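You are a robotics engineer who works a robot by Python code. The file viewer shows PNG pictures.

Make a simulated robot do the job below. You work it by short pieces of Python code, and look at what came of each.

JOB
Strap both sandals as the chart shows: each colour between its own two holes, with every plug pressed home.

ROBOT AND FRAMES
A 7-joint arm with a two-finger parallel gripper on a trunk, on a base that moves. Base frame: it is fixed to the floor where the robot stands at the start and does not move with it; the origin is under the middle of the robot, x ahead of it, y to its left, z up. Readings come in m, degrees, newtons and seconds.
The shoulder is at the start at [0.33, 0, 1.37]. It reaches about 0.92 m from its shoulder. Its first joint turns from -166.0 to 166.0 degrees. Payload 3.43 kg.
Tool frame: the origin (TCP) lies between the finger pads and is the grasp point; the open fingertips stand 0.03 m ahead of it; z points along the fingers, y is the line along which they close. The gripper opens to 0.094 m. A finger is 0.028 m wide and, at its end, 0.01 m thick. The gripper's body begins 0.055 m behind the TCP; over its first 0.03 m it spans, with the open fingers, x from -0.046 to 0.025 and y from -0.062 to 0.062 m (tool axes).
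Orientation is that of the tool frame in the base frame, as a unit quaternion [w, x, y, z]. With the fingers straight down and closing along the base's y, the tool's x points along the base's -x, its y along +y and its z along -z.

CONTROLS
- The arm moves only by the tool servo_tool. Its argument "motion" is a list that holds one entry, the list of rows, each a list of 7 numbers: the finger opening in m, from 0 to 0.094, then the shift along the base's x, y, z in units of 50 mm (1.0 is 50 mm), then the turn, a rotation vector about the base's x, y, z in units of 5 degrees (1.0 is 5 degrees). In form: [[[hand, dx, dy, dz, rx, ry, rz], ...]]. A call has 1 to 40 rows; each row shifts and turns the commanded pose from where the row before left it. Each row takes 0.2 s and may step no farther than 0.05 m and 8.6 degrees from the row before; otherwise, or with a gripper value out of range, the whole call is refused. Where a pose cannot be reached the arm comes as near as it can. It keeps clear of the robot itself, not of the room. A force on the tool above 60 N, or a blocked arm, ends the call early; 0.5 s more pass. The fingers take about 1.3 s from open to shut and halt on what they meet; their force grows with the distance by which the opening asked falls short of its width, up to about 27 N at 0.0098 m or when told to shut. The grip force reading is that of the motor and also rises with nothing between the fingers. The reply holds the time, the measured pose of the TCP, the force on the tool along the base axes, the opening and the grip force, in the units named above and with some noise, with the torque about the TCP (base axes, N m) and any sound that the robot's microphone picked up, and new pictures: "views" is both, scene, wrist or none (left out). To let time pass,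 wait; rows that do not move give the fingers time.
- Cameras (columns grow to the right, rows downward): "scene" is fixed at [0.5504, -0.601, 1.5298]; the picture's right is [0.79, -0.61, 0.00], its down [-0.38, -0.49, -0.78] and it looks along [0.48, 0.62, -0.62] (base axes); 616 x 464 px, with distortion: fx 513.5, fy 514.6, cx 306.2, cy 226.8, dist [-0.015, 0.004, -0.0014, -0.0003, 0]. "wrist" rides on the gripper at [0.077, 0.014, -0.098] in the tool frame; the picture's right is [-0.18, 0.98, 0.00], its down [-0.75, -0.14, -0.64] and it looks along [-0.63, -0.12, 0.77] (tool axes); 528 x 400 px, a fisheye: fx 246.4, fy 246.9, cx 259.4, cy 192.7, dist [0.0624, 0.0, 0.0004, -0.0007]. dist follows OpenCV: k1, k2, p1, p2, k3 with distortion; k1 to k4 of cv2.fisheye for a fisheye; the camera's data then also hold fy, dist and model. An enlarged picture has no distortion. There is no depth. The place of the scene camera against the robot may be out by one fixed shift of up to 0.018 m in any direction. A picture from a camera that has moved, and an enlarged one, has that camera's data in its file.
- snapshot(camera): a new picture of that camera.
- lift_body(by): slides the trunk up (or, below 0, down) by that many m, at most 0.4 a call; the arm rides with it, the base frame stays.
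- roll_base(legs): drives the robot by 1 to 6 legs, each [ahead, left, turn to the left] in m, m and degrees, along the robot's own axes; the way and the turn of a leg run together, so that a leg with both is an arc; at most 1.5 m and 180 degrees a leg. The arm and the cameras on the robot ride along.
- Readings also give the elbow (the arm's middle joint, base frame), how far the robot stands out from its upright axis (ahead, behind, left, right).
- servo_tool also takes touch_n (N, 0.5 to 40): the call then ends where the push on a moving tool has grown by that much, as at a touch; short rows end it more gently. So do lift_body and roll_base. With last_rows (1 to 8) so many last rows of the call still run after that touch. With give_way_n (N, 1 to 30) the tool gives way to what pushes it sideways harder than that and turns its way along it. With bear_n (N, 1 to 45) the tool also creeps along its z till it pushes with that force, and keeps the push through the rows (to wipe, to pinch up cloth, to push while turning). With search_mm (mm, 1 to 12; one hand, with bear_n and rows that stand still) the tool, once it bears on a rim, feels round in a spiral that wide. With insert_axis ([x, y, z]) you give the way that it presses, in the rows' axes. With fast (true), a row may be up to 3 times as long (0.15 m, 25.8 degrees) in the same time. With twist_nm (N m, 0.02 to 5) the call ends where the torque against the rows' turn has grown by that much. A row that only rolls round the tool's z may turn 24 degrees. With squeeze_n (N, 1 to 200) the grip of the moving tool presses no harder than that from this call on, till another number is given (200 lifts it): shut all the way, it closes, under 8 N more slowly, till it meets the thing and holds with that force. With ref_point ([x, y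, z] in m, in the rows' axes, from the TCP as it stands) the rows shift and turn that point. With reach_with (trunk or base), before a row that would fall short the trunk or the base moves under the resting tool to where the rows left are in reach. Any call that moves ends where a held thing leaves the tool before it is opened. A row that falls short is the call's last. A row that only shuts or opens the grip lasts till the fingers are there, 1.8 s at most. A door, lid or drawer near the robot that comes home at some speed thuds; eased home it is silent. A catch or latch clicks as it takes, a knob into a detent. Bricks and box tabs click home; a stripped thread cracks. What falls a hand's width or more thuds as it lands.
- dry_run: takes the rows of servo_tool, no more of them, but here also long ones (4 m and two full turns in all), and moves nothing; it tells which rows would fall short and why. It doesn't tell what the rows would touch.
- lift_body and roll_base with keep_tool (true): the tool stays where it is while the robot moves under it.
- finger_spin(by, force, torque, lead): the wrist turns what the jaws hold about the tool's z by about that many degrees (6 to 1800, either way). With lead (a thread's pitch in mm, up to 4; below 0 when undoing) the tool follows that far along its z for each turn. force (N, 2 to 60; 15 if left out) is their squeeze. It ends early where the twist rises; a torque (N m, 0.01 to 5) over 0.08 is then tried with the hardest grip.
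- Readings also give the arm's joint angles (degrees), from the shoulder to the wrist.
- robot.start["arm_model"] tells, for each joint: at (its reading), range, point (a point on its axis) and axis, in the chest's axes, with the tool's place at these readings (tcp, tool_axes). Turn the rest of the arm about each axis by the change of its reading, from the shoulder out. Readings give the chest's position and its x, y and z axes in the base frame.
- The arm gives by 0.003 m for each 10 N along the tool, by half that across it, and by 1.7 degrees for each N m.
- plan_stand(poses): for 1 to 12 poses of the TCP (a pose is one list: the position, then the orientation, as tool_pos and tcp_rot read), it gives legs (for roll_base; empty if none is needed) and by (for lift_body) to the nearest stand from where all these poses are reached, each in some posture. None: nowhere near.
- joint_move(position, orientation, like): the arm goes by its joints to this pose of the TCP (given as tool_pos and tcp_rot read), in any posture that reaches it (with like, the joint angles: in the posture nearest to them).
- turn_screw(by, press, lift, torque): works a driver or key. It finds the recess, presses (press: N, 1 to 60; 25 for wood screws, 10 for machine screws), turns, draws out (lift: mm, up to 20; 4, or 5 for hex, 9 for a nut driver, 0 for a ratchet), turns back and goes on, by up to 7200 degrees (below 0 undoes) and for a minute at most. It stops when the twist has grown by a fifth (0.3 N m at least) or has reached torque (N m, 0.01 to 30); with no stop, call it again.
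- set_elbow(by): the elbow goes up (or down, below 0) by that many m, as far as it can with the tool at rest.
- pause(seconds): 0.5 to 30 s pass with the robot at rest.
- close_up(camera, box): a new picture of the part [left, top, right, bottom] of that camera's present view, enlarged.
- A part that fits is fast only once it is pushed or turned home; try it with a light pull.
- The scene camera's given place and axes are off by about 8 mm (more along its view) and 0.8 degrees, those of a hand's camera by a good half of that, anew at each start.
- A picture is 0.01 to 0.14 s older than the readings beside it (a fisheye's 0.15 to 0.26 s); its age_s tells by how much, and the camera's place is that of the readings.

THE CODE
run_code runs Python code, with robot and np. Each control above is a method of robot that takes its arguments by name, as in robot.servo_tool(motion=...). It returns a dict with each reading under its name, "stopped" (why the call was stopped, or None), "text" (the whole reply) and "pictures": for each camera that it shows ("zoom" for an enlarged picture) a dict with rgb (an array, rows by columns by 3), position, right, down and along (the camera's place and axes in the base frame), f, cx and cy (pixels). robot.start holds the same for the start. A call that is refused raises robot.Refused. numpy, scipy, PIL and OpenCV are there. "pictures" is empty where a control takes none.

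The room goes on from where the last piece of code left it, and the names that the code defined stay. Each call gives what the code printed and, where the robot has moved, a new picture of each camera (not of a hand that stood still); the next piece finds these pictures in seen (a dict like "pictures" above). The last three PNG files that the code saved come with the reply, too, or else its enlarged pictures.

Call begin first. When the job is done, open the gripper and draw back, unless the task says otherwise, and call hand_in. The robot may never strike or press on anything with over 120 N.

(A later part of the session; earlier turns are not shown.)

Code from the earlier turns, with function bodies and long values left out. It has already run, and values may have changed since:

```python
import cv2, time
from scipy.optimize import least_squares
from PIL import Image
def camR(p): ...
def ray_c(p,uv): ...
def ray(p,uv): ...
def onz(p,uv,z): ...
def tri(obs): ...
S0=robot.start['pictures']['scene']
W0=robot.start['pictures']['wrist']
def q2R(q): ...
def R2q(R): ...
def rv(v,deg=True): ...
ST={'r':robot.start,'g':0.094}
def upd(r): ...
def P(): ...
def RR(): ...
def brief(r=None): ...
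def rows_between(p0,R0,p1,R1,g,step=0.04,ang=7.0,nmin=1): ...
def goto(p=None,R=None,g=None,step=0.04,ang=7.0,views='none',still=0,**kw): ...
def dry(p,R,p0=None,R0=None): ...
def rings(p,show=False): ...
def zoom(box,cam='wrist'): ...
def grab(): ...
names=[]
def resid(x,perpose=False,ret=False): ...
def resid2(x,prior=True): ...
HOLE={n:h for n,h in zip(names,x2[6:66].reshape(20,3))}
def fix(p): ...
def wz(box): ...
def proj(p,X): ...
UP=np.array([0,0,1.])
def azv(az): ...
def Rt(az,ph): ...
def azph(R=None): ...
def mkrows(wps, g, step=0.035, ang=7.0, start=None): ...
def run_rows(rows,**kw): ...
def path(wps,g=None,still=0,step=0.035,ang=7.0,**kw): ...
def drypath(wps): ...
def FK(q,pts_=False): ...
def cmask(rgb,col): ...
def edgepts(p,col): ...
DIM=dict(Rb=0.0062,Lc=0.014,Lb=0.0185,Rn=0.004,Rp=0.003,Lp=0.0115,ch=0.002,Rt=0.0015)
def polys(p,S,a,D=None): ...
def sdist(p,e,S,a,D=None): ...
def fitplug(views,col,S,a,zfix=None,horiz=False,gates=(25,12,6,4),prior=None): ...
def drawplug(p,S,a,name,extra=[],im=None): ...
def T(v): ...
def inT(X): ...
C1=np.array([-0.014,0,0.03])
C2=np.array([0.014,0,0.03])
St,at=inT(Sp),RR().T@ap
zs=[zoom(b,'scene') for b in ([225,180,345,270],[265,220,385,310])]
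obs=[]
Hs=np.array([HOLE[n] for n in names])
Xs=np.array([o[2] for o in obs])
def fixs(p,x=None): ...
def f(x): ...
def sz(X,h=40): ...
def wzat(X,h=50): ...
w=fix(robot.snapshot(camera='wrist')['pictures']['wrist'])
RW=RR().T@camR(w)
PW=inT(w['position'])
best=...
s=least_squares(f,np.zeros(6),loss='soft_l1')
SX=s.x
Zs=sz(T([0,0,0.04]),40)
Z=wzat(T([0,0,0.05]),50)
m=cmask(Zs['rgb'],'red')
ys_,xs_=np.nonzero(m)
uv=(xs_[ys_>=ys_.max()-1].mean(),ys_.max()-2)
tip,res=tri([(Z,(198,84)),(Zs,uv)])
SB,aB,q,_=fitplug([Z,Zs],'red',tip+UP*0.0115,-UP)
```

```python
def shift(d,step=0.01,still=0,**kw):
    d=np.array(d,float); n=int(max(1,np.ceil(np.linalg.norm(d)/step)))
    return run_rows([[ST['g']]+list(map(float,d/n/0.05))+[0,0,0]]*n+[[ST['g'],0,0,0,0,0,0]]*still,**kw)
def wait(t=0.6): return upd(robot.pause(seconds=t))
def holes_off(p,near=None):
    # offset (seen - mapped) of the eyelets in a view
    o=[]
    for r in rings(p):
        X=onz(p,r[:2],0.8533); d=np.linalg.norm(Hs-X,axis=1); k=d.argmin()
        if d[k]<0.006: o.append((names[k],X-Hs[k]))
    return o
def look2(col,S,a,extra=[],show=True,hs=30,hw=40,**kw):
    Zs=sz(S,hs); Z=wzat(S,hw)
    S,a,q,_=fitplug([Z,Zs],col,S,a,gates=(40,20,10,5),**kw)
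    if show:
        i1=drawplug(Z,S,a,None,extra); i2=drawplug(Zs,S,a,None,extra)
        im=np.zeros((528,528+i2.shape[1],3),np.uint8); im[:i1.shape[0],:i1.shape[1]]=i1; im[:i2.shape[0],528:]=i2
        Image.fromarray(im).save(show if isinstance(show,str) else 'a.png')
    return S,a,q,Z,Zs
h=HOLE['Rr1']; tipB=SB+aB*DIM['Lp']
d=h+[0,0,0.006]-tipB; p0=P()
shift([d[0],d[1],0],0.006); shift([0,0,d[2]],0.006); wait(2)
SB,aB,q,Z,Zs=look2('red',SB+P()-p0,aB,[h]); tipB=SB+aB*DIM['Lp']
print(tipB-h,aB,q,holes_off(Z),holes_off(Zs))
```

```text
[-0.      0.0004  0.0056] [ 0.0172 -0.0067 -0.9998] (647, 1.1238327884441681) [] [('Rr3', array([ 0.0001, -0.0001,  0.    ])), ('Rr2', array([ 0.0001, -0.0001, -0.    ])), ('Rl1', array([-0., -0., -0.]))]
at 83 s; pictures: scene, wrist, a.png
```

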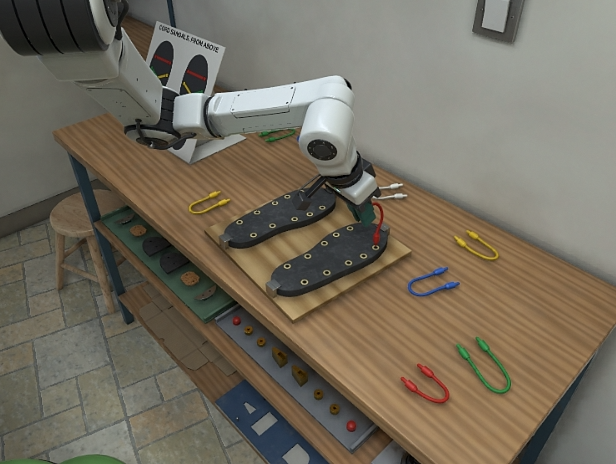

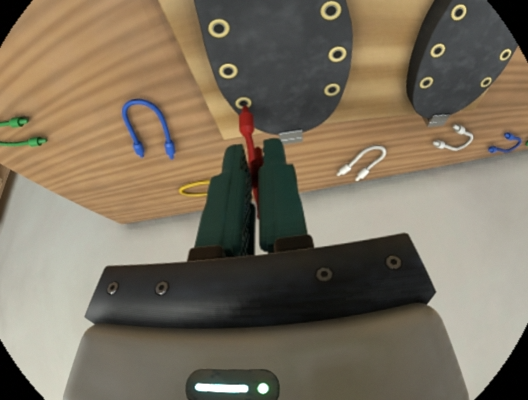

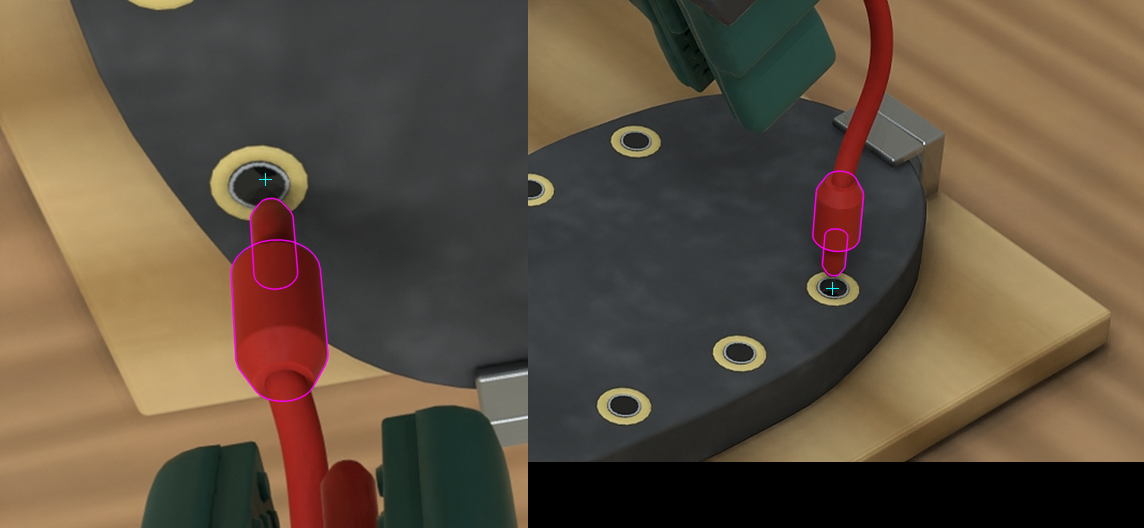

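```python
def rings(p):
    rgb=cv2.GaussianBlur(p['rgb'],(0,0),0.7); im=rgb.astype(np.float32)
    y=(im[...,0]+im[...,1])/2
    out=[]
    for thr in (125,100,150,80):
        m=(y>thr).astype(np.uint8)
        cs,h=cv2.findContours(m,cv2.RETR_CCOMP,cv2.CHAIN_APPROX_NONE)
        if h is None: continue
        for c,hh in zip(cs,h[0]):
            if hh[3]!=-1 or len(c)<25: continue
            A=cv2.contourArea(c)
            (x0,y0),(a,b),an=cv2.fitEllipse(c)
            if min(a,b)<3 or abs(A/(np.pi*a*b/4)-1)>0.03 or min(a,b)/max(a,b)<0.4 or max(a,b)>250: continue
            if c[:,0,0].min()<1 or c[:,0,1].min()<1 or c[:,0,0].max()>m.shape[1]-2 or c[:,0,1].max()>m.shape[0]-2: continue
            if A/cv2.contourArea(cv2.convexHull(c))<0.94: continue
            mm=np.zeros(m.shape,np.uint8); cv2.drawContours(mm,[c],-1,1,-1)
            col=im[(mm>0)&(m>0)].mean(0)
            if col[0]-col[2]<20 or col[2]<0.3*col[0]: continue
            M=cv2.moments(mm,True); u,v=M['m10']/M['m00'],M['m01']/M['m00']
            if any(np.hypot(u-o[0],v-o[1])<5 for o in out): continue
            out.append((u,v,max(a,b),min(a,b)))
    return out
def appl(p,x,c):
    p=dict(p); R=rv(x[:3]); p['position']=c+R@(p['position']-c)+x[3:]*0.001; Rc=R@camR(p)
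    p['right'],p['down'],p['along']=Rc.T; return p
def register(boxes=([110,0,260,150],[240,0,390,150],[130,120,280,260],[250,120,400,260]),tol=0.006,verbose=True):
    ob=[]
    for b in boxes:
        p=wz(b)
        for r in rings(p):
            X=onz(p,r[:2],0.8533); d=np.linalg.norm(Hs-X,axis=1); k=d.argmin()
            dist=np.linalg.norm(X-p['position'])
            if d[k]<tol: ob.append((p,np.array(r[:2]),k,dist))
    c=P()
    if not ob:
        if verbose: print('reg: no rings')
        return np.zeros(6),c
    def f(x): return np.r_[np.ravel([(proj(appl(p,x,c),Hs[k])-u)*dist/p['f']*1000/0.08 for p,u,k,dist in ob]),x[:3]/0.1,x[3:]/np.array([1.2,1.2,0.8])]
    s=least_squares(f,np.zeros(6),loss='soft_l1')
    if verbose: print('reg',sorted(set(names[o[2]] for o in ob)),s.x.round(2),'rms',round(float(np.sqrt(np.mean(s.fun[:-6]**2))*0.08),3))
    return s.x,c
def side(i1,i2,name):
    im=np.zeros((max(i1.shape[0],i2.shape[0]),i1.shape[1]+i2.shape[1],3),np.uint8); im[:i1.shape[0],:i1.shape[1]]=i1; im[:i2.shape[0],i1.shape[1]:]=i2
    Image.fromarray(im).save(name)
def look2(col,S,a,extra=[],show='a.png',hs=30,hw=40,usescene=True,gates=(40,20,10,5),**kw):
    x,c=register(); ST['reg']=(x,c)
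    Zs=sz(S,hs); Z=appl(wzat(S,hw),x,c)
    S,a,q,_=fitplug([Z,Zs] if usescene else [Z],col,S,a,gates=gates,**kw)
    if show: side(drawplug(Z,S,a,None,extra),drawplug(Zs,S,a,None,extra),show)
    return S,a,q,Z,Zs
SB,aB,q,Z,Zs=look2('red',SB,aB,[h]); tipB=SB+aB*DIM['Lp']
print(tipB-h,aB,q)
d=h-tipB; p0=P()
shift([d[0],d[1],-0.002],0.002); wait(1)
SB,aB,q,Z,Zs=look2('red',SB+P()-p0,aB,[h]); tipB=SB+aB*DIM['Lp']; print(tipB-h,aB,q,P()-p0)
p0=P(); shift([0,0,-0.010],0.001); wait(0.5)
SB,aB,q,Z,Zs=look2('red',SB+P()-p0,aB,[h],show='b.png'); tipB=SB+aB*DIM['Lp']; print(tipB-h,aB,q,P()-p0)
```

```text
reg ['Rl1', 'Rl2', 'Rl3', 'Rr2', 'Rr3'] [ 0.02 -0.03  0.02 -0.01  1.   -0.4 ] rms 0.016
[0.0009 0.0013 0.0043] [ 0.0118 -0.0067 -0.9999] (648, 1.000874209968635)
reg ['Rl1', 'Rl2', 'Rl3', 'Rr2', 'Rr3'] [ 0.01 -0.01 -0.03 -0.75  0.99 -1.43] rms 0.009
[0.0008 0.0014 0.0044] [ 0.011  -0.0052 -0.9999] (651, 0.8702156749150444) [-0.002  -0.0011 -0.001 ]
reg ['Rl1', 'Rl2', 'Rl3', 'Rr2', 'Rr3'] [ 0.01 -0.02 -0.02 -0.52  0.39  0.25] rms 0.016
[-0.0055 -0.0097  0.0007] [-0.2662 -0.4298 -0.8628] (741, 1.2085252310723447) [-0.0004 -0.0009 -0.01  ]
at 88 s; pictures: scene, wrist, a.png, b.png
```

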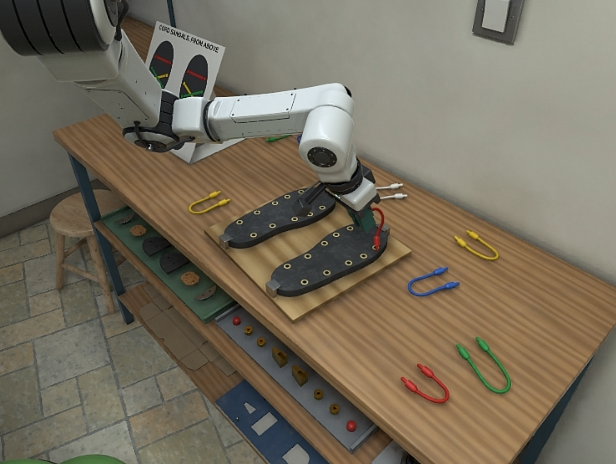

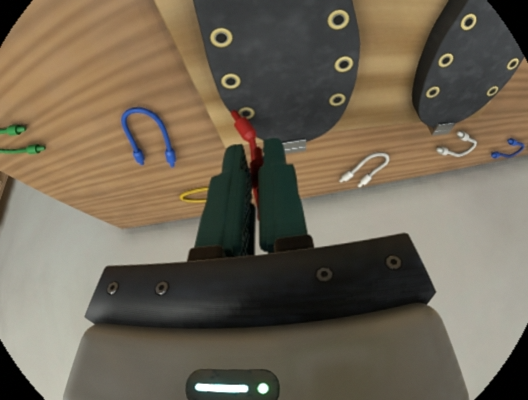

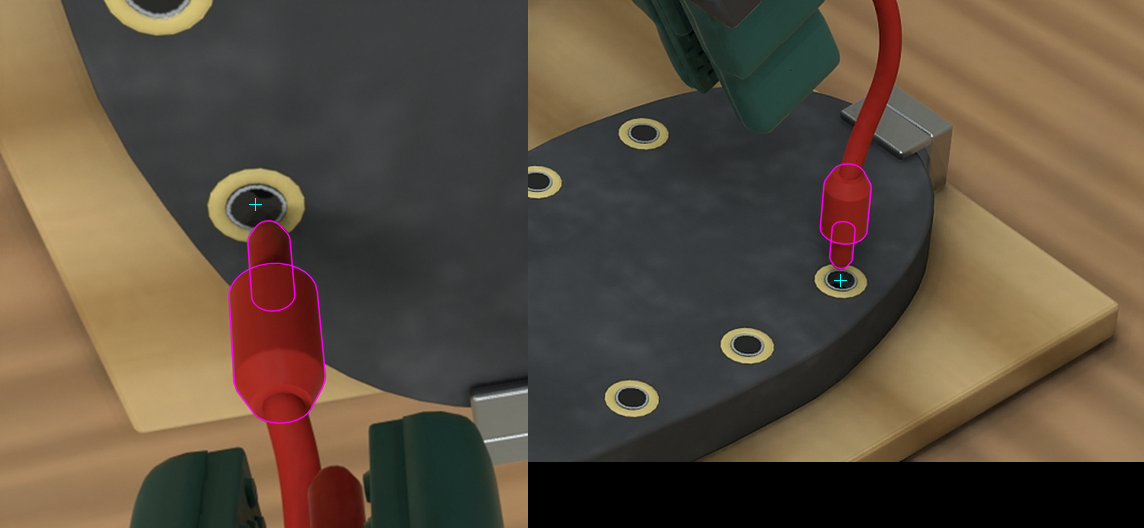

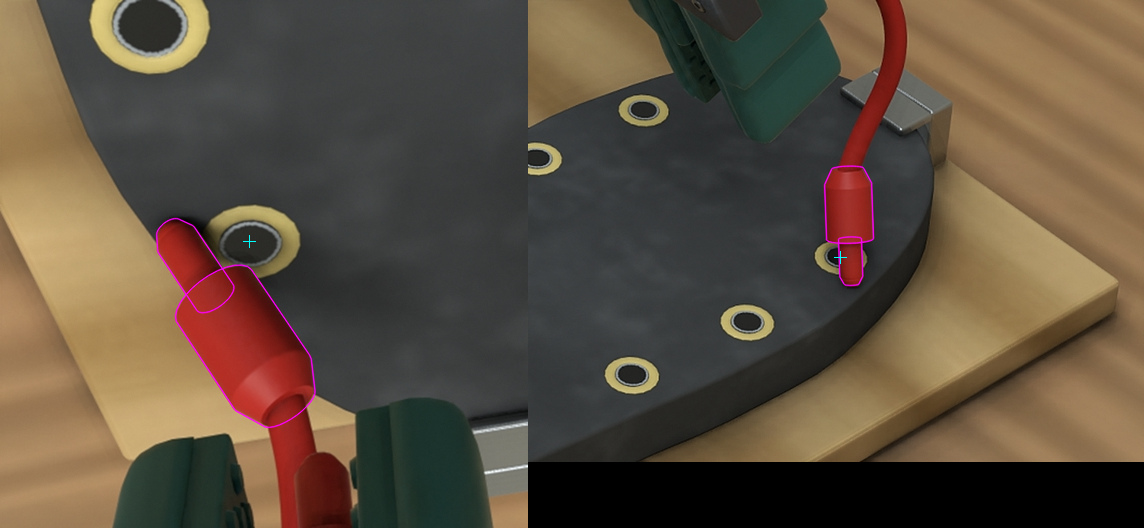

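```python
shift([0,0,0.014],0.002); wait(2)
SB,aB,q,Z,Zs=look2('red',h+[0,0,0.02],-UP,[h]); tipB=SB+aB*DIM['Lp']; print((tipB-h)*1000,aB,q)
for i in range(5):
    d=h-tipB; p0=P()
    shift([d[0],d[1],-0.0015 if d[2]<-0.002 else -0.001],0.001); wait(0.8)
    SB,aB,q,Z,Zs=look2('red',SB+P()-p0,aB,[h]); tipB=SB+aB*DIM['Lp']; print((tipB-h)*1000,aB,q,(P()-p0)*1000)
    if tipB[2]-h[2]<0.0005: break
```

```text
reg ['Rl1', 'Rl2', 'Rl3', 'Rr2', 'Rr3'] [ 0.03 -0.01  0.02  0.45  1.58  0.27] rms 0.009
[-0.8013 -0.126   6.3226] [ 0.0166 -0.005  -0.9999] (649, 0.9390241510045897)
reg ['Rl1', 'Rl2', 'Rl3', 'Rr2', 'Rr3'] [-0.01 -0.06  0.03 -0.54  0.62 -2.02] rms 0.021
[-0.8671 -0.1301  6.2971] [ 0.0123 -0.005  -0.9999] (648, 1.0296691490475962) [ 1.4 -0.8 -1.7]
reg ['Rl1', 'Rl2', 'Rl3', 'Rr2', 'Rr3'] [ 0.02 -0.04 -0.08 -0.45  1.3  -0.43] rms 0.017
[-0.814  -0.1801  6.2851] [ 0.0172 -0.0058 -0.9998] (650, 0.9883836571417899) [ 0.5  0.8 -1.9]
reg ['Rl1', 'Rl2', 'Rl3', 'Rr2', 'Rr3'] [ 0.01 -0.02 -0.02 -0.25  0.77 -0.59] rms 0.015
[-0.7373 -0.1561  6.258 ] [ 0.0169 -0.0051 -0.9998] (659, 1.0446064694700177) [ 0.7  0.8 -2.3]
reg ['Rl1', 'Rl2', 'Rl3', 'Rr2', 'Rr3'] [ 0.03 -0.03 -0.01  0.06  1.58  0.15] rms 0.011
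[2.9166 1.2197 0.3728] [ 0.0002 -0.0012 -1.    ] (641, 1.017065173315426) [1.7 0.7 0. ]
at 97 s; pictures: scene, wrist, a.png
```

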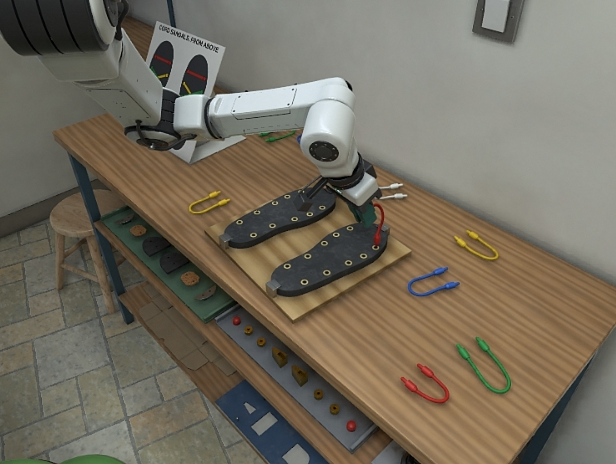

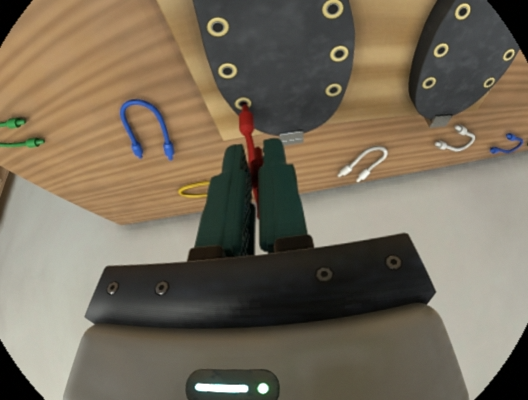

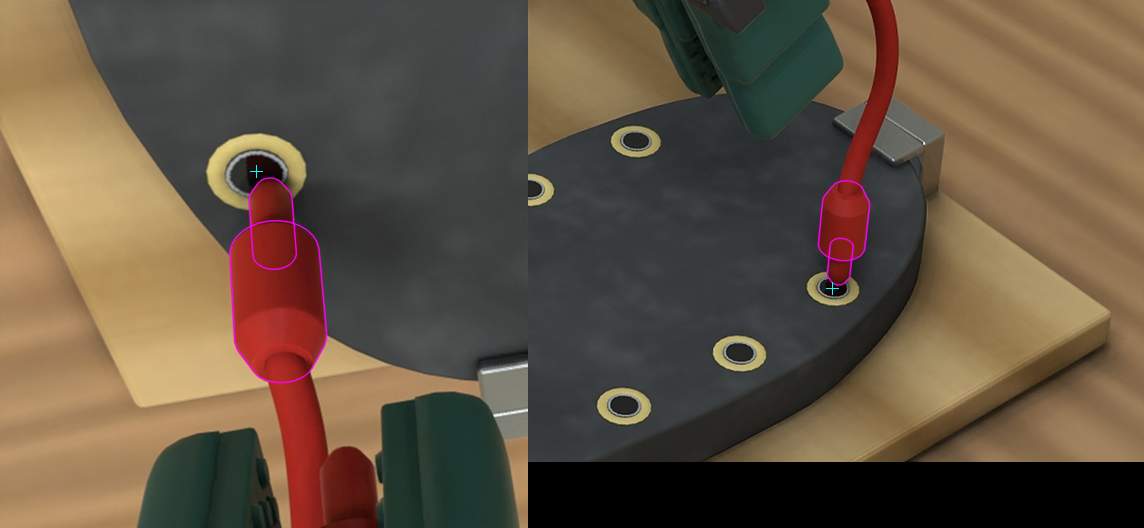

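```python
box=None
def probe():
    x,c=register(verbose=False)
    p=zoom([200,60,300,160]); pr=appl(fix(p),x,c)
    s=zoom([345,205,405,255],'scene'); m=cmask(s['rgb'],'red'); ys_,xs_=np.nonzero(m)
    print('t',ST['r']['time_s'],'P',(P()-pz)*1000,'rawcam',(p['position']-cz)*1000,'regcam',((pr['position']-cz)*1000).round(2),'scene tip row',ys_.max(),round(xs_[ys_>ys_.max()-4].mean(),1),p['age_s'])
pz=P(); cz=zoom([200,60,300,160])['position']
probe()
for i in range(7):
    shift([0,0,0.001],0.001); print('   after move',(P()-pz)*1000); wait(0.8); probe()
```

```text
t 96.9 P [0. 0. 0.] rawcam [0. 0. 0.] regcam [ 1.25  2.76 -2.18] scene tip row 387 319.4 0.24
   after move [ 0.  -1.4  0.4]
t 98.2 P [ 0.1 -1.4  0.4] rawcam [0.5 0.3 1.3] regcam [ 0.71  2.05 -1.62] scene tip row 388 320.6 0.238
   after move [ 0.2 -1.3  0.9]
t 99.5 P [-0.4 -2.3  0.8] rawcam [-0.5  0.4  1.2] regcam [ 0.92  2.   -1.02] scene tip row 388 320.6 0.239
   after move [-0.4 -1.3  3. ]
t 100.8 P [-0.3 -1.4  2.9] rawcam [-1.3  1.6  3.4] regcam [0.2  2.77 0.54] scene tip row 388 320.6 0.237
   after move [-0.2 -1.3  3.4]
t 102.2 P [-0.2 -1.3  3.5] rawcam [-1.6  0.6  2.5] regcam [0.37 2.81 1.12] scene tip row 388 320.7 0.235
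   after move [-1.3 -0.9  3.5]
t 103.5 P [-1.2 -0.9  3.4] rawcam [-1.2  0.7  5.3] regcam [0.01 2.11 1.88] scene tip row 388 320.6 0.233
   after move [-1.  -1.3  5.5]
t 104.8 P [-1.1 -1.3  5.4] rawcam [-1.1  0.4  6.5] regcam [0.1  2.09 3.32] scene tip row 388 320.7 0.232
   after move [-1.1 -1.3  5.4]
t 105.9 P [-1.1 -1.3  5.4] rawcam [-1.1  0.4  6.5] regcam [0.07 2.1  3.32] scene tip row 388 320.7 0.23
at 106 s; pictures: scene, wrist, 287_zoom.png, 288_zoom.png, 289_zoom.png
```

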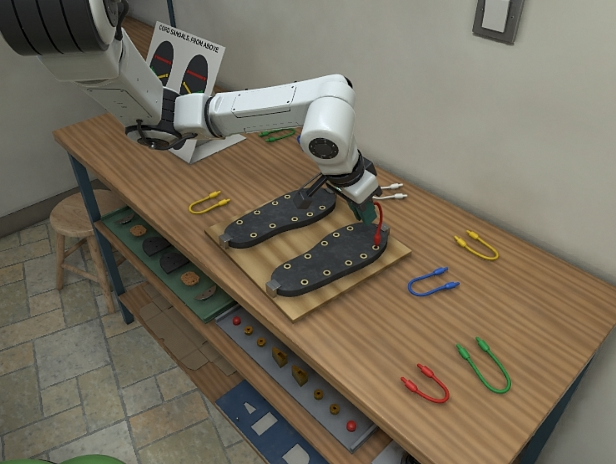

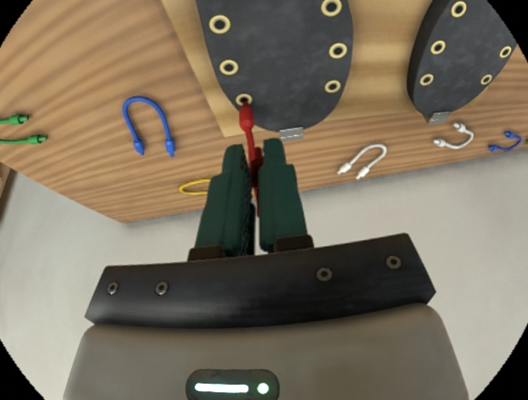

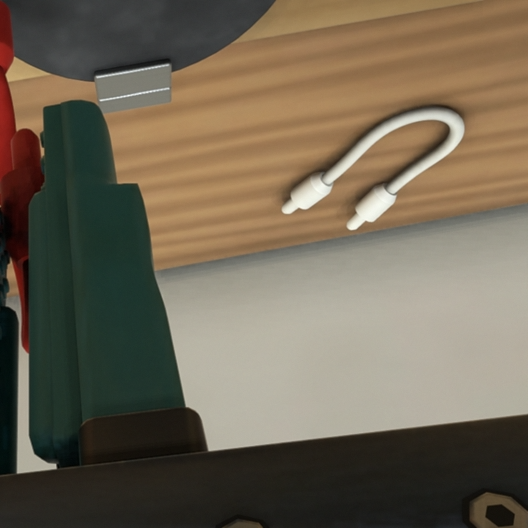

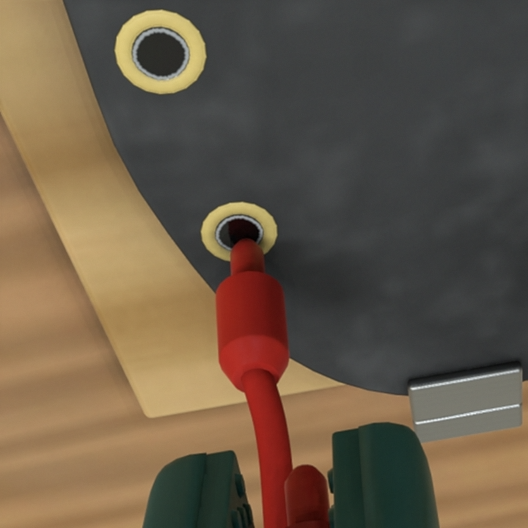

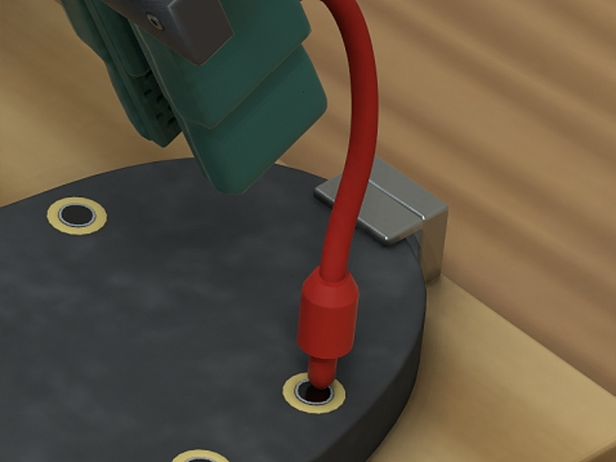

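```python
shift([0,0,0.014],0.005); wait(2)
SB,aB,q,Z,Zs=look2('red',h+[0,0,0.03],-UP,[h]); tipB=SB+aB*DIM['Lp']; print((tipB-h)*1000,aB,q)
d=h-tipB; p0=P()
def R_(d,n): return [[ST['g']]+list(map(float,np.array(d)/n/0.05))+[0,0,0]]*n
run_rows(R_([d[0],d[1],d[2]+0.008],4)+R_([0,0,-0.016],8)); wait(1)
SB,aB,q,Z,Zs=look2('red',SB+P()-p0,aB,[h],show='b.png'); tipB=SB+aB*DIM['Lp']; print((tipB-h)*1000,aB,q,(P()-p0)*1000)
```

```text
reg ['Rl1', 'Rl2', 'Rr1', 'Rr2', 'Rr3'] [ 0.01 -0.02 -0.09  0.07  0.02 -0.18] rms 0.011
[ 1.622   1.9805 17.7524] [ 0.0079  0.0026 -1.    ] (638, 0.9415022211598606)
reg ['Rl1', 'Rl2', 'Rl3', 'Rr1', 'Rr2', 'Rr3'] [-0.05 -0.18  0.05  0.14  0.55  1.51] rms 0.077
[12.5922  2.2622  0.7866] [ 0.5777  0.1814 -0.7958] (321, 1.438209414061844) [ -2.5  -2.2 -25.7]
at 113 s; pictures: scene, wrist, a.png, b.png
```

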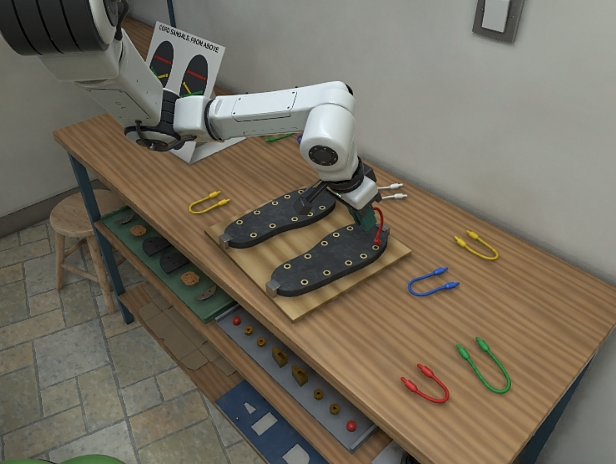

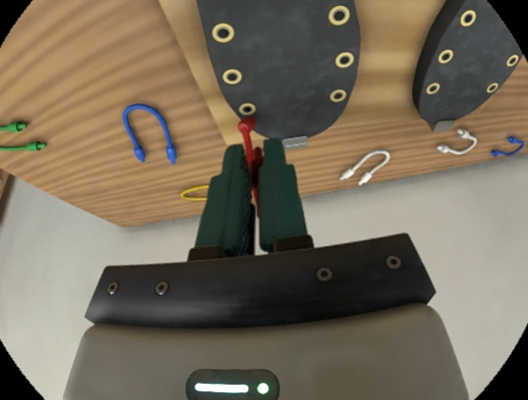

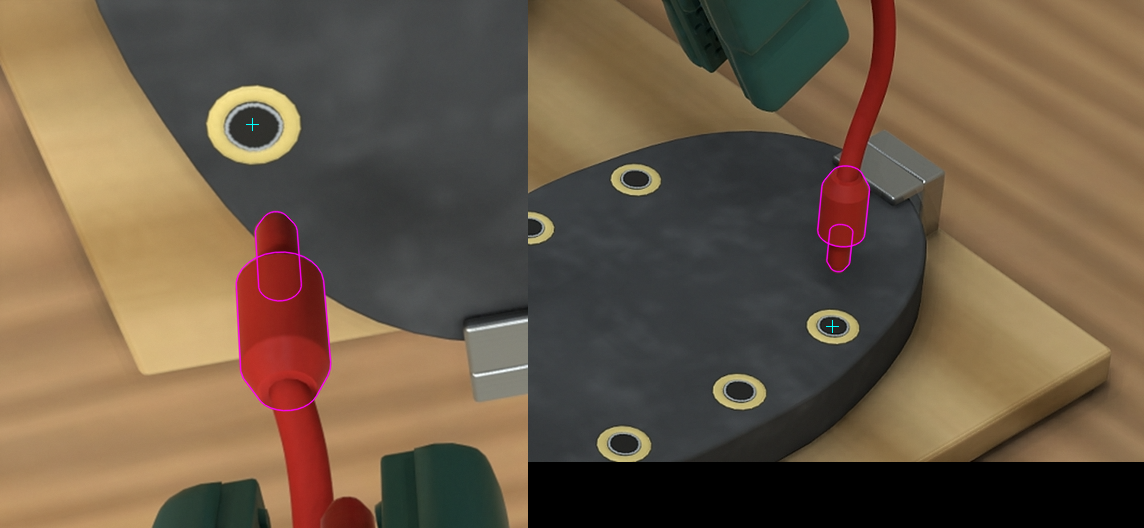

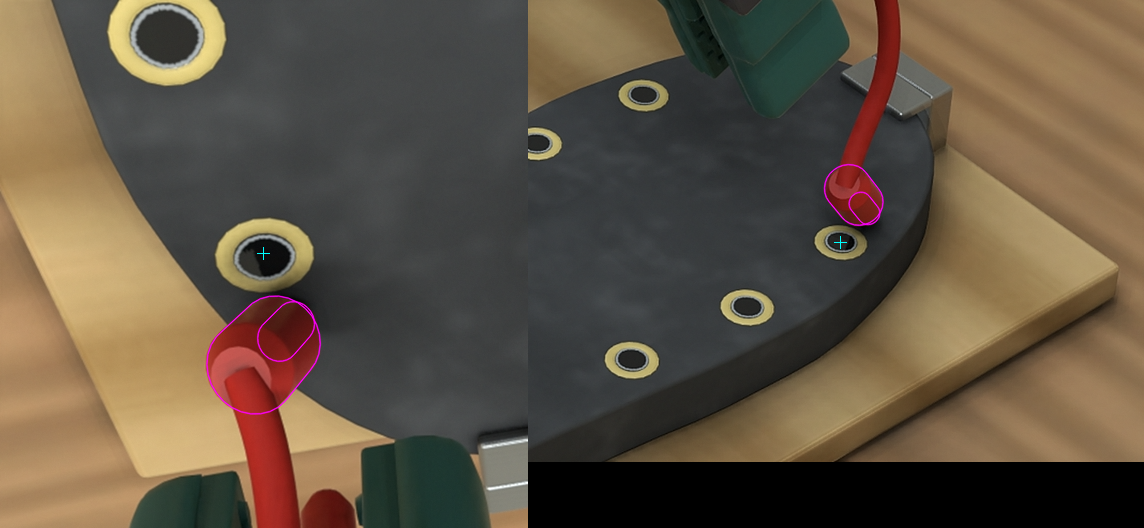

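```python
shift([0,0,0.02],0.005); wait(1.5)
SB,aB,q,Z,Zs=look2('red',h+[0,0,0.025],-UP,[h]); tipB=SB+aB*DIM['Lp']; print((tipB-h)*1000,aB,q)
d=np.array([1.12,-0.045,0.8533])-tipB
run_rows(R_([d[0],d[1],0],8)+R_([0,0,0],4)+R_([0,0,d[2]],3)+R_([-0.012,0,-0.004],2)+R_([-0.012,0,-0.008],2)+R_([-0.014,0,-0.014],3)); wait(0.5)
Image.fromarray(sz([1.09,-0.05,0.88],45)['rgb']).save('a.png')
tipA=T(St+at*DIM['Lp']); print(tipA)
d=h+[0,0,0.012]-tipA
shift(d,0.008); wait(0.8)
Image.fromarray(sz([1.11,-0.07,0.88],45)['rgb']).save('b.png')
Image.fromarray(wz([170,30,400,200])['rgb']).save('c.png')
```

```text
reg ['Rl1', 'Rl2', 'Rl3', 'Rr1', 'Rr2', 'Rr3'] [-0.02 -0.05  0.02  0.25  0.98 -0.9 ] rms 0.014
[-0.4853  0.7739 12.4022] [ 0.006   0.0008 -1.    ] (637, 0.9230289333162787)
[ 1.0644 -0.0394  0.8866]
at 124 s; pictures: scene, wrist, a.png, b.png, c.png
```

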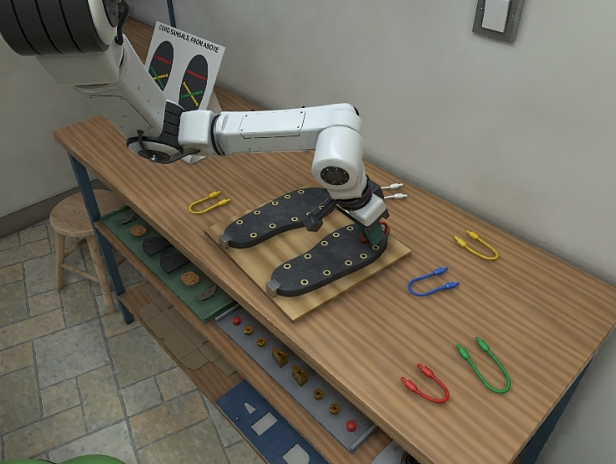

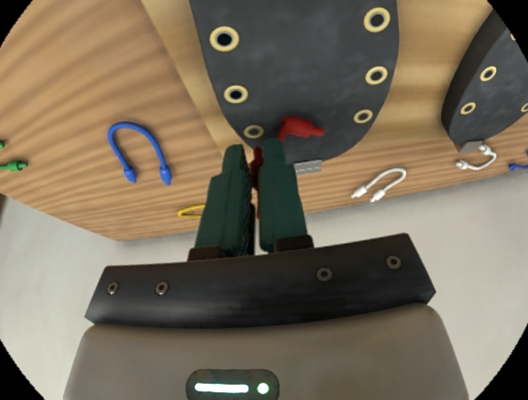

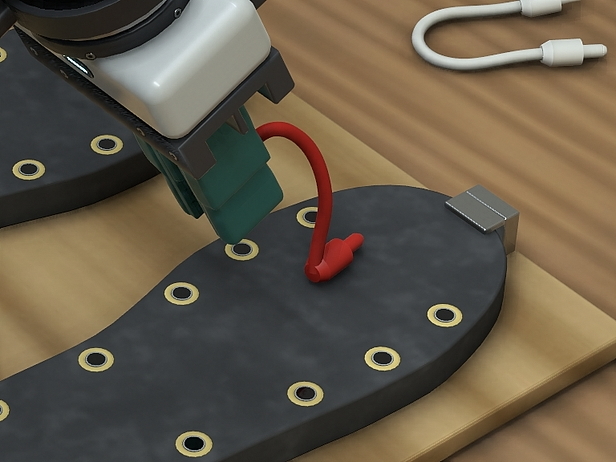

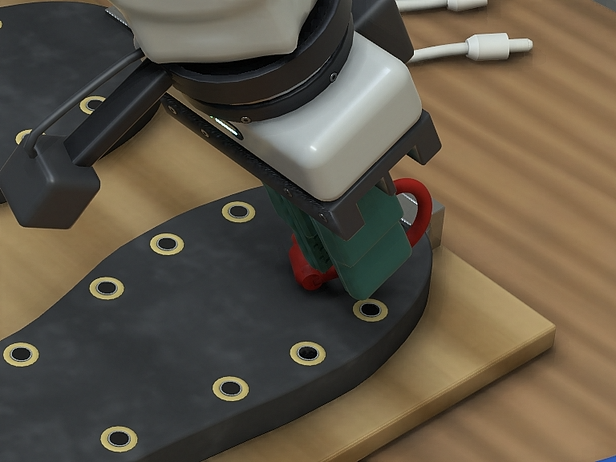

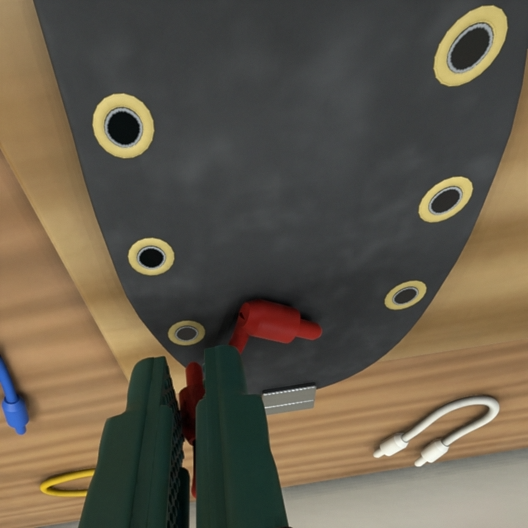

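```python
def held(col,St,at,h=None,show='a.png',hC1=0.0054,reg=True):
    # returns shoulder, axis in the (registered) world, and in tool axes
    x,c=register() if reg else (np.zeros(6),P())
    Zraw=wz([222,125,292,195])
    Rtool=Zraw_R=camR(Zraw)@RW.T; Ptool=Zraw['position']-Rtool@PW
    n0=np.array([at[2],0,-at[0]])
    def prior(S,a):
        s=Rtool.T@(S-Ptool); b=Rtool.T@a
        return np.r_[np.ones(40)*((s-St)@n0)*1000*1.0,np.ones(40)*(b@n0)*30]
    S,a,q,_=fitplug([Zraw],col,Ptool+Rtool@St,Rtool@at,prior=prior,gates=(20,10,5))
    St2,at2=Rtool.T@(S-Ptool),Rtool.T@a
    Z=appl(Zraw,x,c); R2=camR(Z)@RW.T; P2=Z['position']-R2@PW
    S,a=P2+R2@St2,R2@at2
    ST['true']=(P2,R2)
    if show: side(drawplug(Z,S,a,None,[] if h is None else [h]),drawplug(sz(S,25),S,a,None,[] if h is None else [h]),show)
    return S,a,St2,at2,q
SA,aA,St2,at2,q=held('red',St,at,h); print(St2,at2,q); tipA=SA+aA*DIM['Lp']; print((tipA-h)*1000,aA)
```

```text
reg ['Rl1', 'Rl2', 'Rl3', 'Rr1', 'Rr2', 'Rr3'] [ 0.07 -0.03  0.11  0.03  0.78  0.61] rms 0.068
[-0.0054 -0.0006  0.0345] [ 0.4389 -0.0289  0.8982] (373, 2.061441465643327)
[ 0.4779  1.4927 13.9238] [-0.0163 -0.0289 -0.9996]
at 124 s; pictures: a.png
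```

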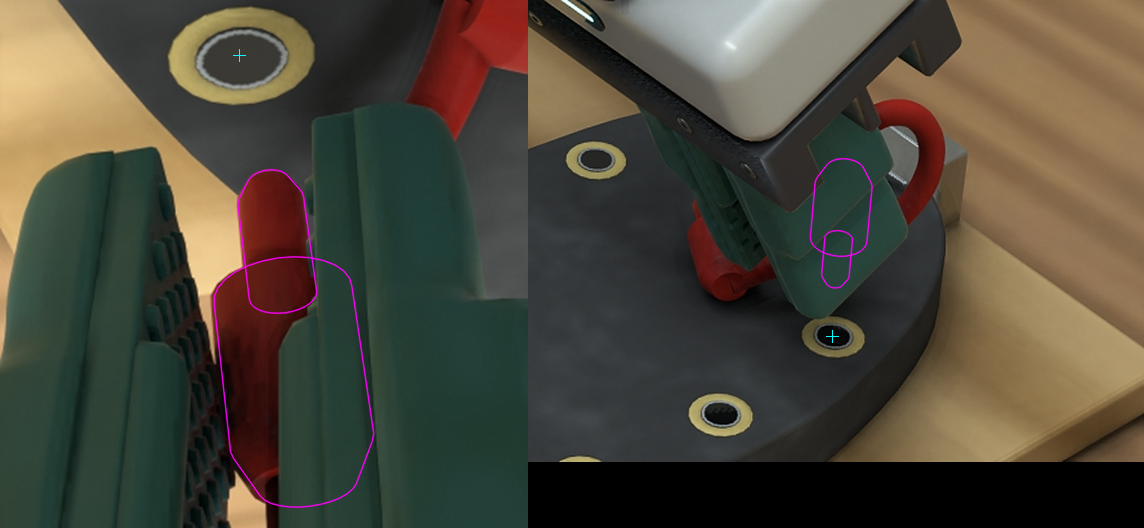

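```python
def register(boxes=([110,0,260,150],[240,0,390,150],[130,120,280,260],[250,120,400,260]),tol=0.006,verbose=True):
    ob=[]
    for b in boxes:
        p=wz(b)
        for r in rings(p):
            X=onz(p,r[:2],0.8533); d=np.linalg.norm(Hs-X,axis=1); k=d.argmin()
            dist=np.linalg.norm(X-p['position'])
            if d[k]<tol: ob.append((p,np.array(r[:2]),k,dist))
    c=P()
    if not ob:
        if verbose: print('reg: no rings')
        return np.zeros(6),c
    for it in range(6):
        def f(x): return np.r_[np.ravel([(proj(appl(p,x,c),Hs[k])-u)*dist/p['f']*1000/0.05 for p,u,k,dist in ob]),x[:3]/0.08,x[3:]/np.array([1.0,1.0,0.8])]
        s=least_squares(f,np.zeros(6),loss='soft_l1')
        e=np.linalg.norm(s.fun[:-6].reshape(-1,2),axis=1)*0.05
        if e.max()>0.1 and len(ob)>3: ob.pop(int(e.argmax()))
        else: break
    if verbose: print('reg',sorted(set(names[o[2]] for o in ob)),s.x.round(2),'rms',round(float(np.sqrt(np.mean(s.fun[:-6]**2))*0.05),3))
    ST['nreg']=len(set(o[2] for o in ob))
    return s.x,c
SA,aA,St2,at2,q=held('red',St,at,h); tipA=SA+aA*DIM['Lp']; d=h-tipA
shift([d[0],d[1],d[2]+0.002],0.004); wait(0.6)
SA,aA,St2,at2,q=held('red',St,at,h); tipA=SA+aA*DIM['Lp']; print((tipA-h)*1000,aA,q)
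d=h-tipA; shift([d[0],d[1],-0.001]); r=wait(0.8); F0=np.array(r['wrist_force']); print(r['text'][:300])
for i in range(7):
    shift([0,0,-0.001]); r=wait(0.8); F=np.array(r.get('mean force',r['wrist_force']))
    SA,aA,_,_,q=held('red',St,at,h,show='b.png'); print(i,'F',F,'tip',(SA+aA*DIM['Lp']-h)*1000,'C2',(ST['true'][0]+ST['true'][1]@C2)[2]-h[2])
    if F[2]>12: break
```

```text
reg ['Rl1', 'Rl2', 'Rl3', 'Rr1', 'Rr2', 'Rr3'] [ 0.05 -0.02  0.07 -0.04  0.74  0.7 ] rms 0.022
reg ['Rl1', 'Rl2', 'Rr2', 'Rr3'] [ 0.    0.04  0.01 -0.49  0.37  1.12] rms 0.016
[ 0.93   -0.4174  1.881 ] [-0.032  -0.0205 -0.9994] (473, 1.847295221817346)
time_s: 127.2
tool_pos: [1.0997, -0.0944, 0.8948]
tcp_rot: [0.218, -0.003, 0.976, 0.0]
wrist_force: [-0.1, 0.3, -0.1]
mean force: [-0.1, 0.03, -0.23]
wrist_torque: [-0.02, 0.0, -0.02]
gripper_width: 0.0105
grip_force: 26.5
joint angles: [-60.8, 40.2, 101.2, 110.2, -20.3, -82.1, -50.8]
elbow: [0.8277
reg ['Rl1', 'Rl2', 'Rr2', 'Rr3'] [-0.09  0.03  0.06  1.24  1.12  0.56] rms 0.023
0 F [-0.09 -0.07 -0.01] tip [-0.412   0.8177 -0.4473] C2 0.006777382064397597
reg ['Rl1', 'Rl2', 'Rr2', 'Rr3'] [-0.05  0.04  0.06  0.16  1.41 -0.42] rms 0.021
1 F [ 0.42 -1.09  0.76] tip [ 0.6583 -0.1703 -0.7376] C2 0.006423869679796468
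reg ['Rl1', 'Rl2', 'Rr3'] [-0.   -0.01  0.01  0.59  0.79  0.97] rms 0.01
2 F [-0.21 -0.78  1.53] tip [ 1.1648 -0.0915 -1.6178] C2 0.005305450224152186
reg ['Rl1', 'Rl2', 'Rr2', 'Rr3'] [-0.06  0.04  0.02 -0.26  0.26  0.51] rms 0.02
3 F [-0.28 -0.82  2.25] tip [ 1.1327 -0.1507 -2.1265] C2 0.00486722966820563
reg ['Rl1', 'Rl2', 'Rr2', 'Rr3'] [-0.07  0.02  0.03 -0.3   0.27  0.5 ] rms 0.032
4 F [-0.54 -0.58  2.77] tip [ 1.2618 -0.1555 -2.3133] C2 0.004515671709238278
reg ['Rl1', 'Rl2', 'Rr2', 'Rr3'] [-0.1   0.07  0.09 -0.83  0.36  0.93] rms 0.022
5 F [-0.16 -0.05  4.51] tip [ 2.6872 -0.3337 -2.691 ] C2 0.0036313221514038263
reg ['Rl1', 'Rl2', 'Rr3'] [-0.02  0.09  0.12 -0.76  0.41  0.81] rms 0.019
6 F [-0.36 -0.09  4.22] tip [ 1.8852 -0.3061 -2.5221] C2 0.003513885790361493
at 136 s; pictures: scene, wrist, a.png, b.png
```

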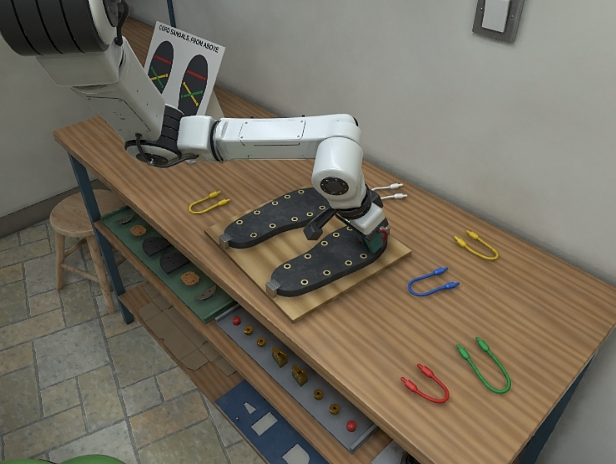

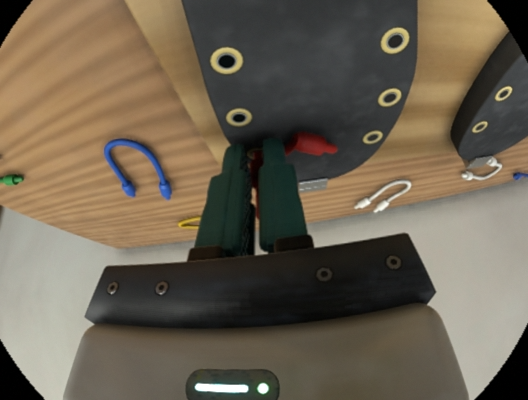

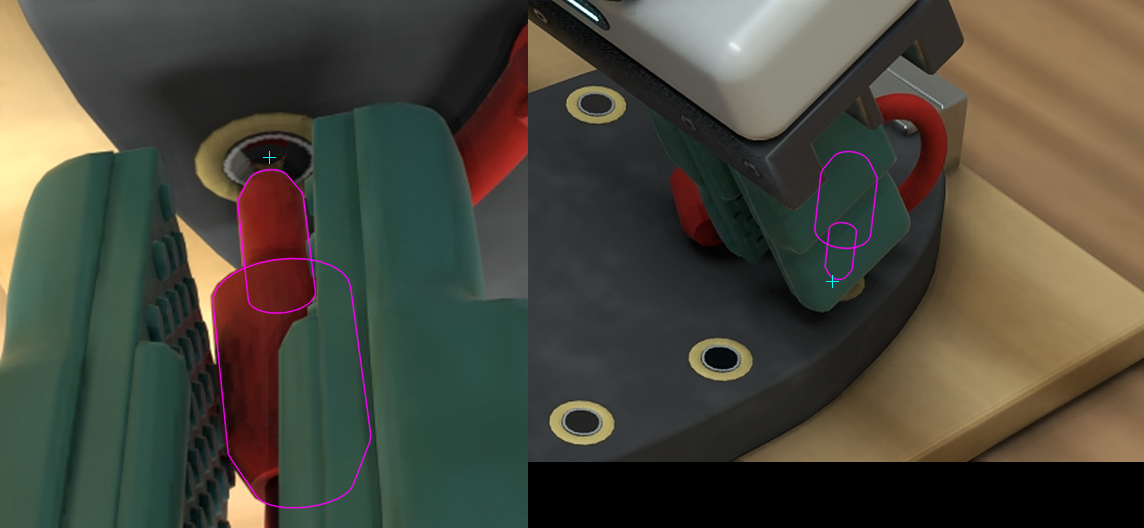

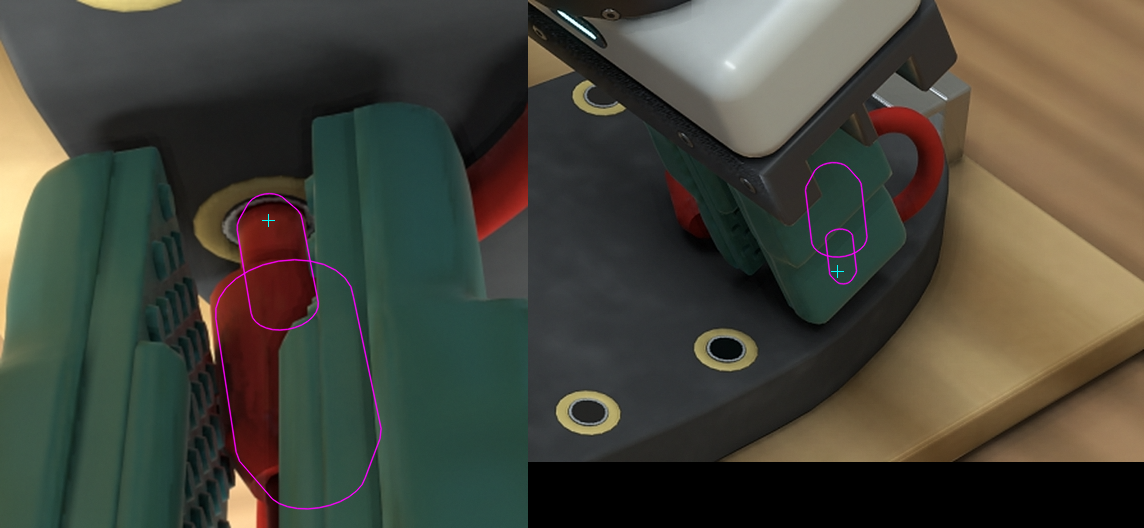

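```python
def truepose(verbose=False):
    x,c=register(verbose=verbose); Z=appl(wz([222,125,292,195]),x,c); R2=camR(Z)@RW.T
    ST['reg']=(x,c)
    return Z['position']-R2@PW,R2,Z
def mf(t=0.8):
    r=wait(t); return np.array(r.get('mean force',r['wrist_force']))
for i in range(9):
    r=shift([0,0,-0.001]); F=mf()
    P2,R2,Z=truepose(); c2=(P2+R2@C2)[2]-h[2]
    print(i,'F',F,'tip(assumed)',(P2+R2@(St+at*DIM['Lp'])-h)*1000,'C2',round(c2*1000,2))
    if F[2]>16 or c2<0.0003: break
Image.fromarray(Z['rgb']).save('a.png')
```

```text
0 F [-0.52  0.4   4.26] tip(assumed) [-0.1786  1.6063 -6.4991] C2 1.92
1 F [ 1.49 -1.18  4.76] tip(assumed) [-0.2798  1.5726 -6.7473] C2 1.56
2 F [-0.49 -0.03  7.23] tip(assumed) [-0.2637  1.5536 -7.3658] C2 0.98
3 F [-1.01  0.12  8.18] tip(assumed) [-0.1123  1.5945 -7.6076] C2 0.74
4 F [-1.32  0.73  9.69] tip(assumed) [-0.0936  1.5763 -8.1557] C2 0.16
at 142 s; pictures: scene, wrist, a.png
```

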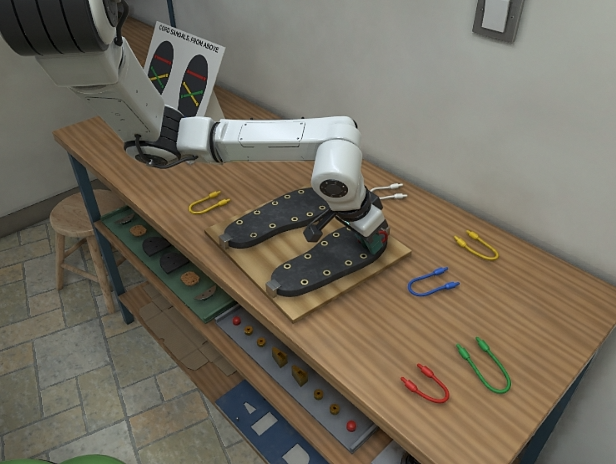

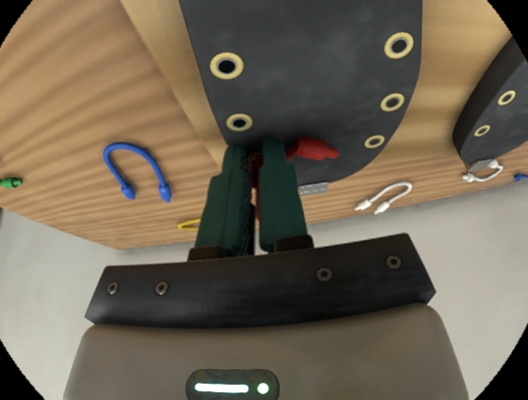

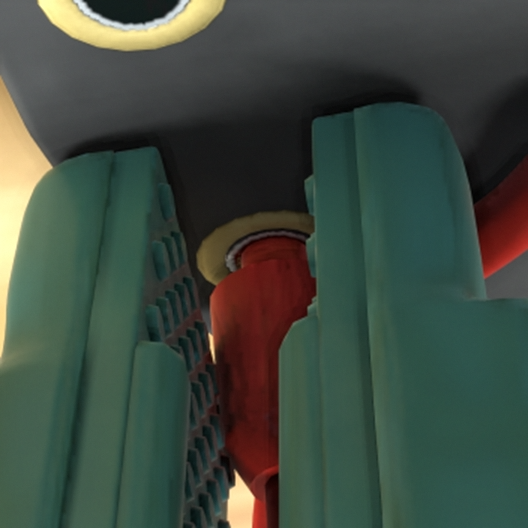

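```python
shift([0,0,0.0028]); print(mf())
ST['g']=0.021; run_rows(R_([0,0,0],3)); 
shift([0,0,0.008],0.004)
r=path([(h+[0,-0.0005,0.03+0.014],180,0)],ang=5,still=3); brief()
SA,aA,q,Z,Zs=look2('red',h+[0,0,0.004],-UP,[h],hs=25); print((SA-h)*1000,aA,q)
```

```text
[-0.04 -0.33  3.36]
t 147.2 pos [1.1208, -0.0961, 0.8985] q [-0.003, 0.0, 1.0, -0.001] F [-0.8, 0.5, 0.5] w 0.0207 gf 0.0 J [-42.9, 43.5, 82.2, 89.1, -43.4, -94.9, -40.8] stop None
reg ['Rl1', 'Rl2', 'Rl3', 'Rr2', 'Rr3'] [ 0.03 -0.04  0.02 -1.23  1.81  1.12] rms 0.016
[0.2    0.189  4.7097] [ 0.1396 -0.0336 -0.9896] (416, 1.6712196619422457)
at 147 s; pictures: scene, wrist, a.png
```

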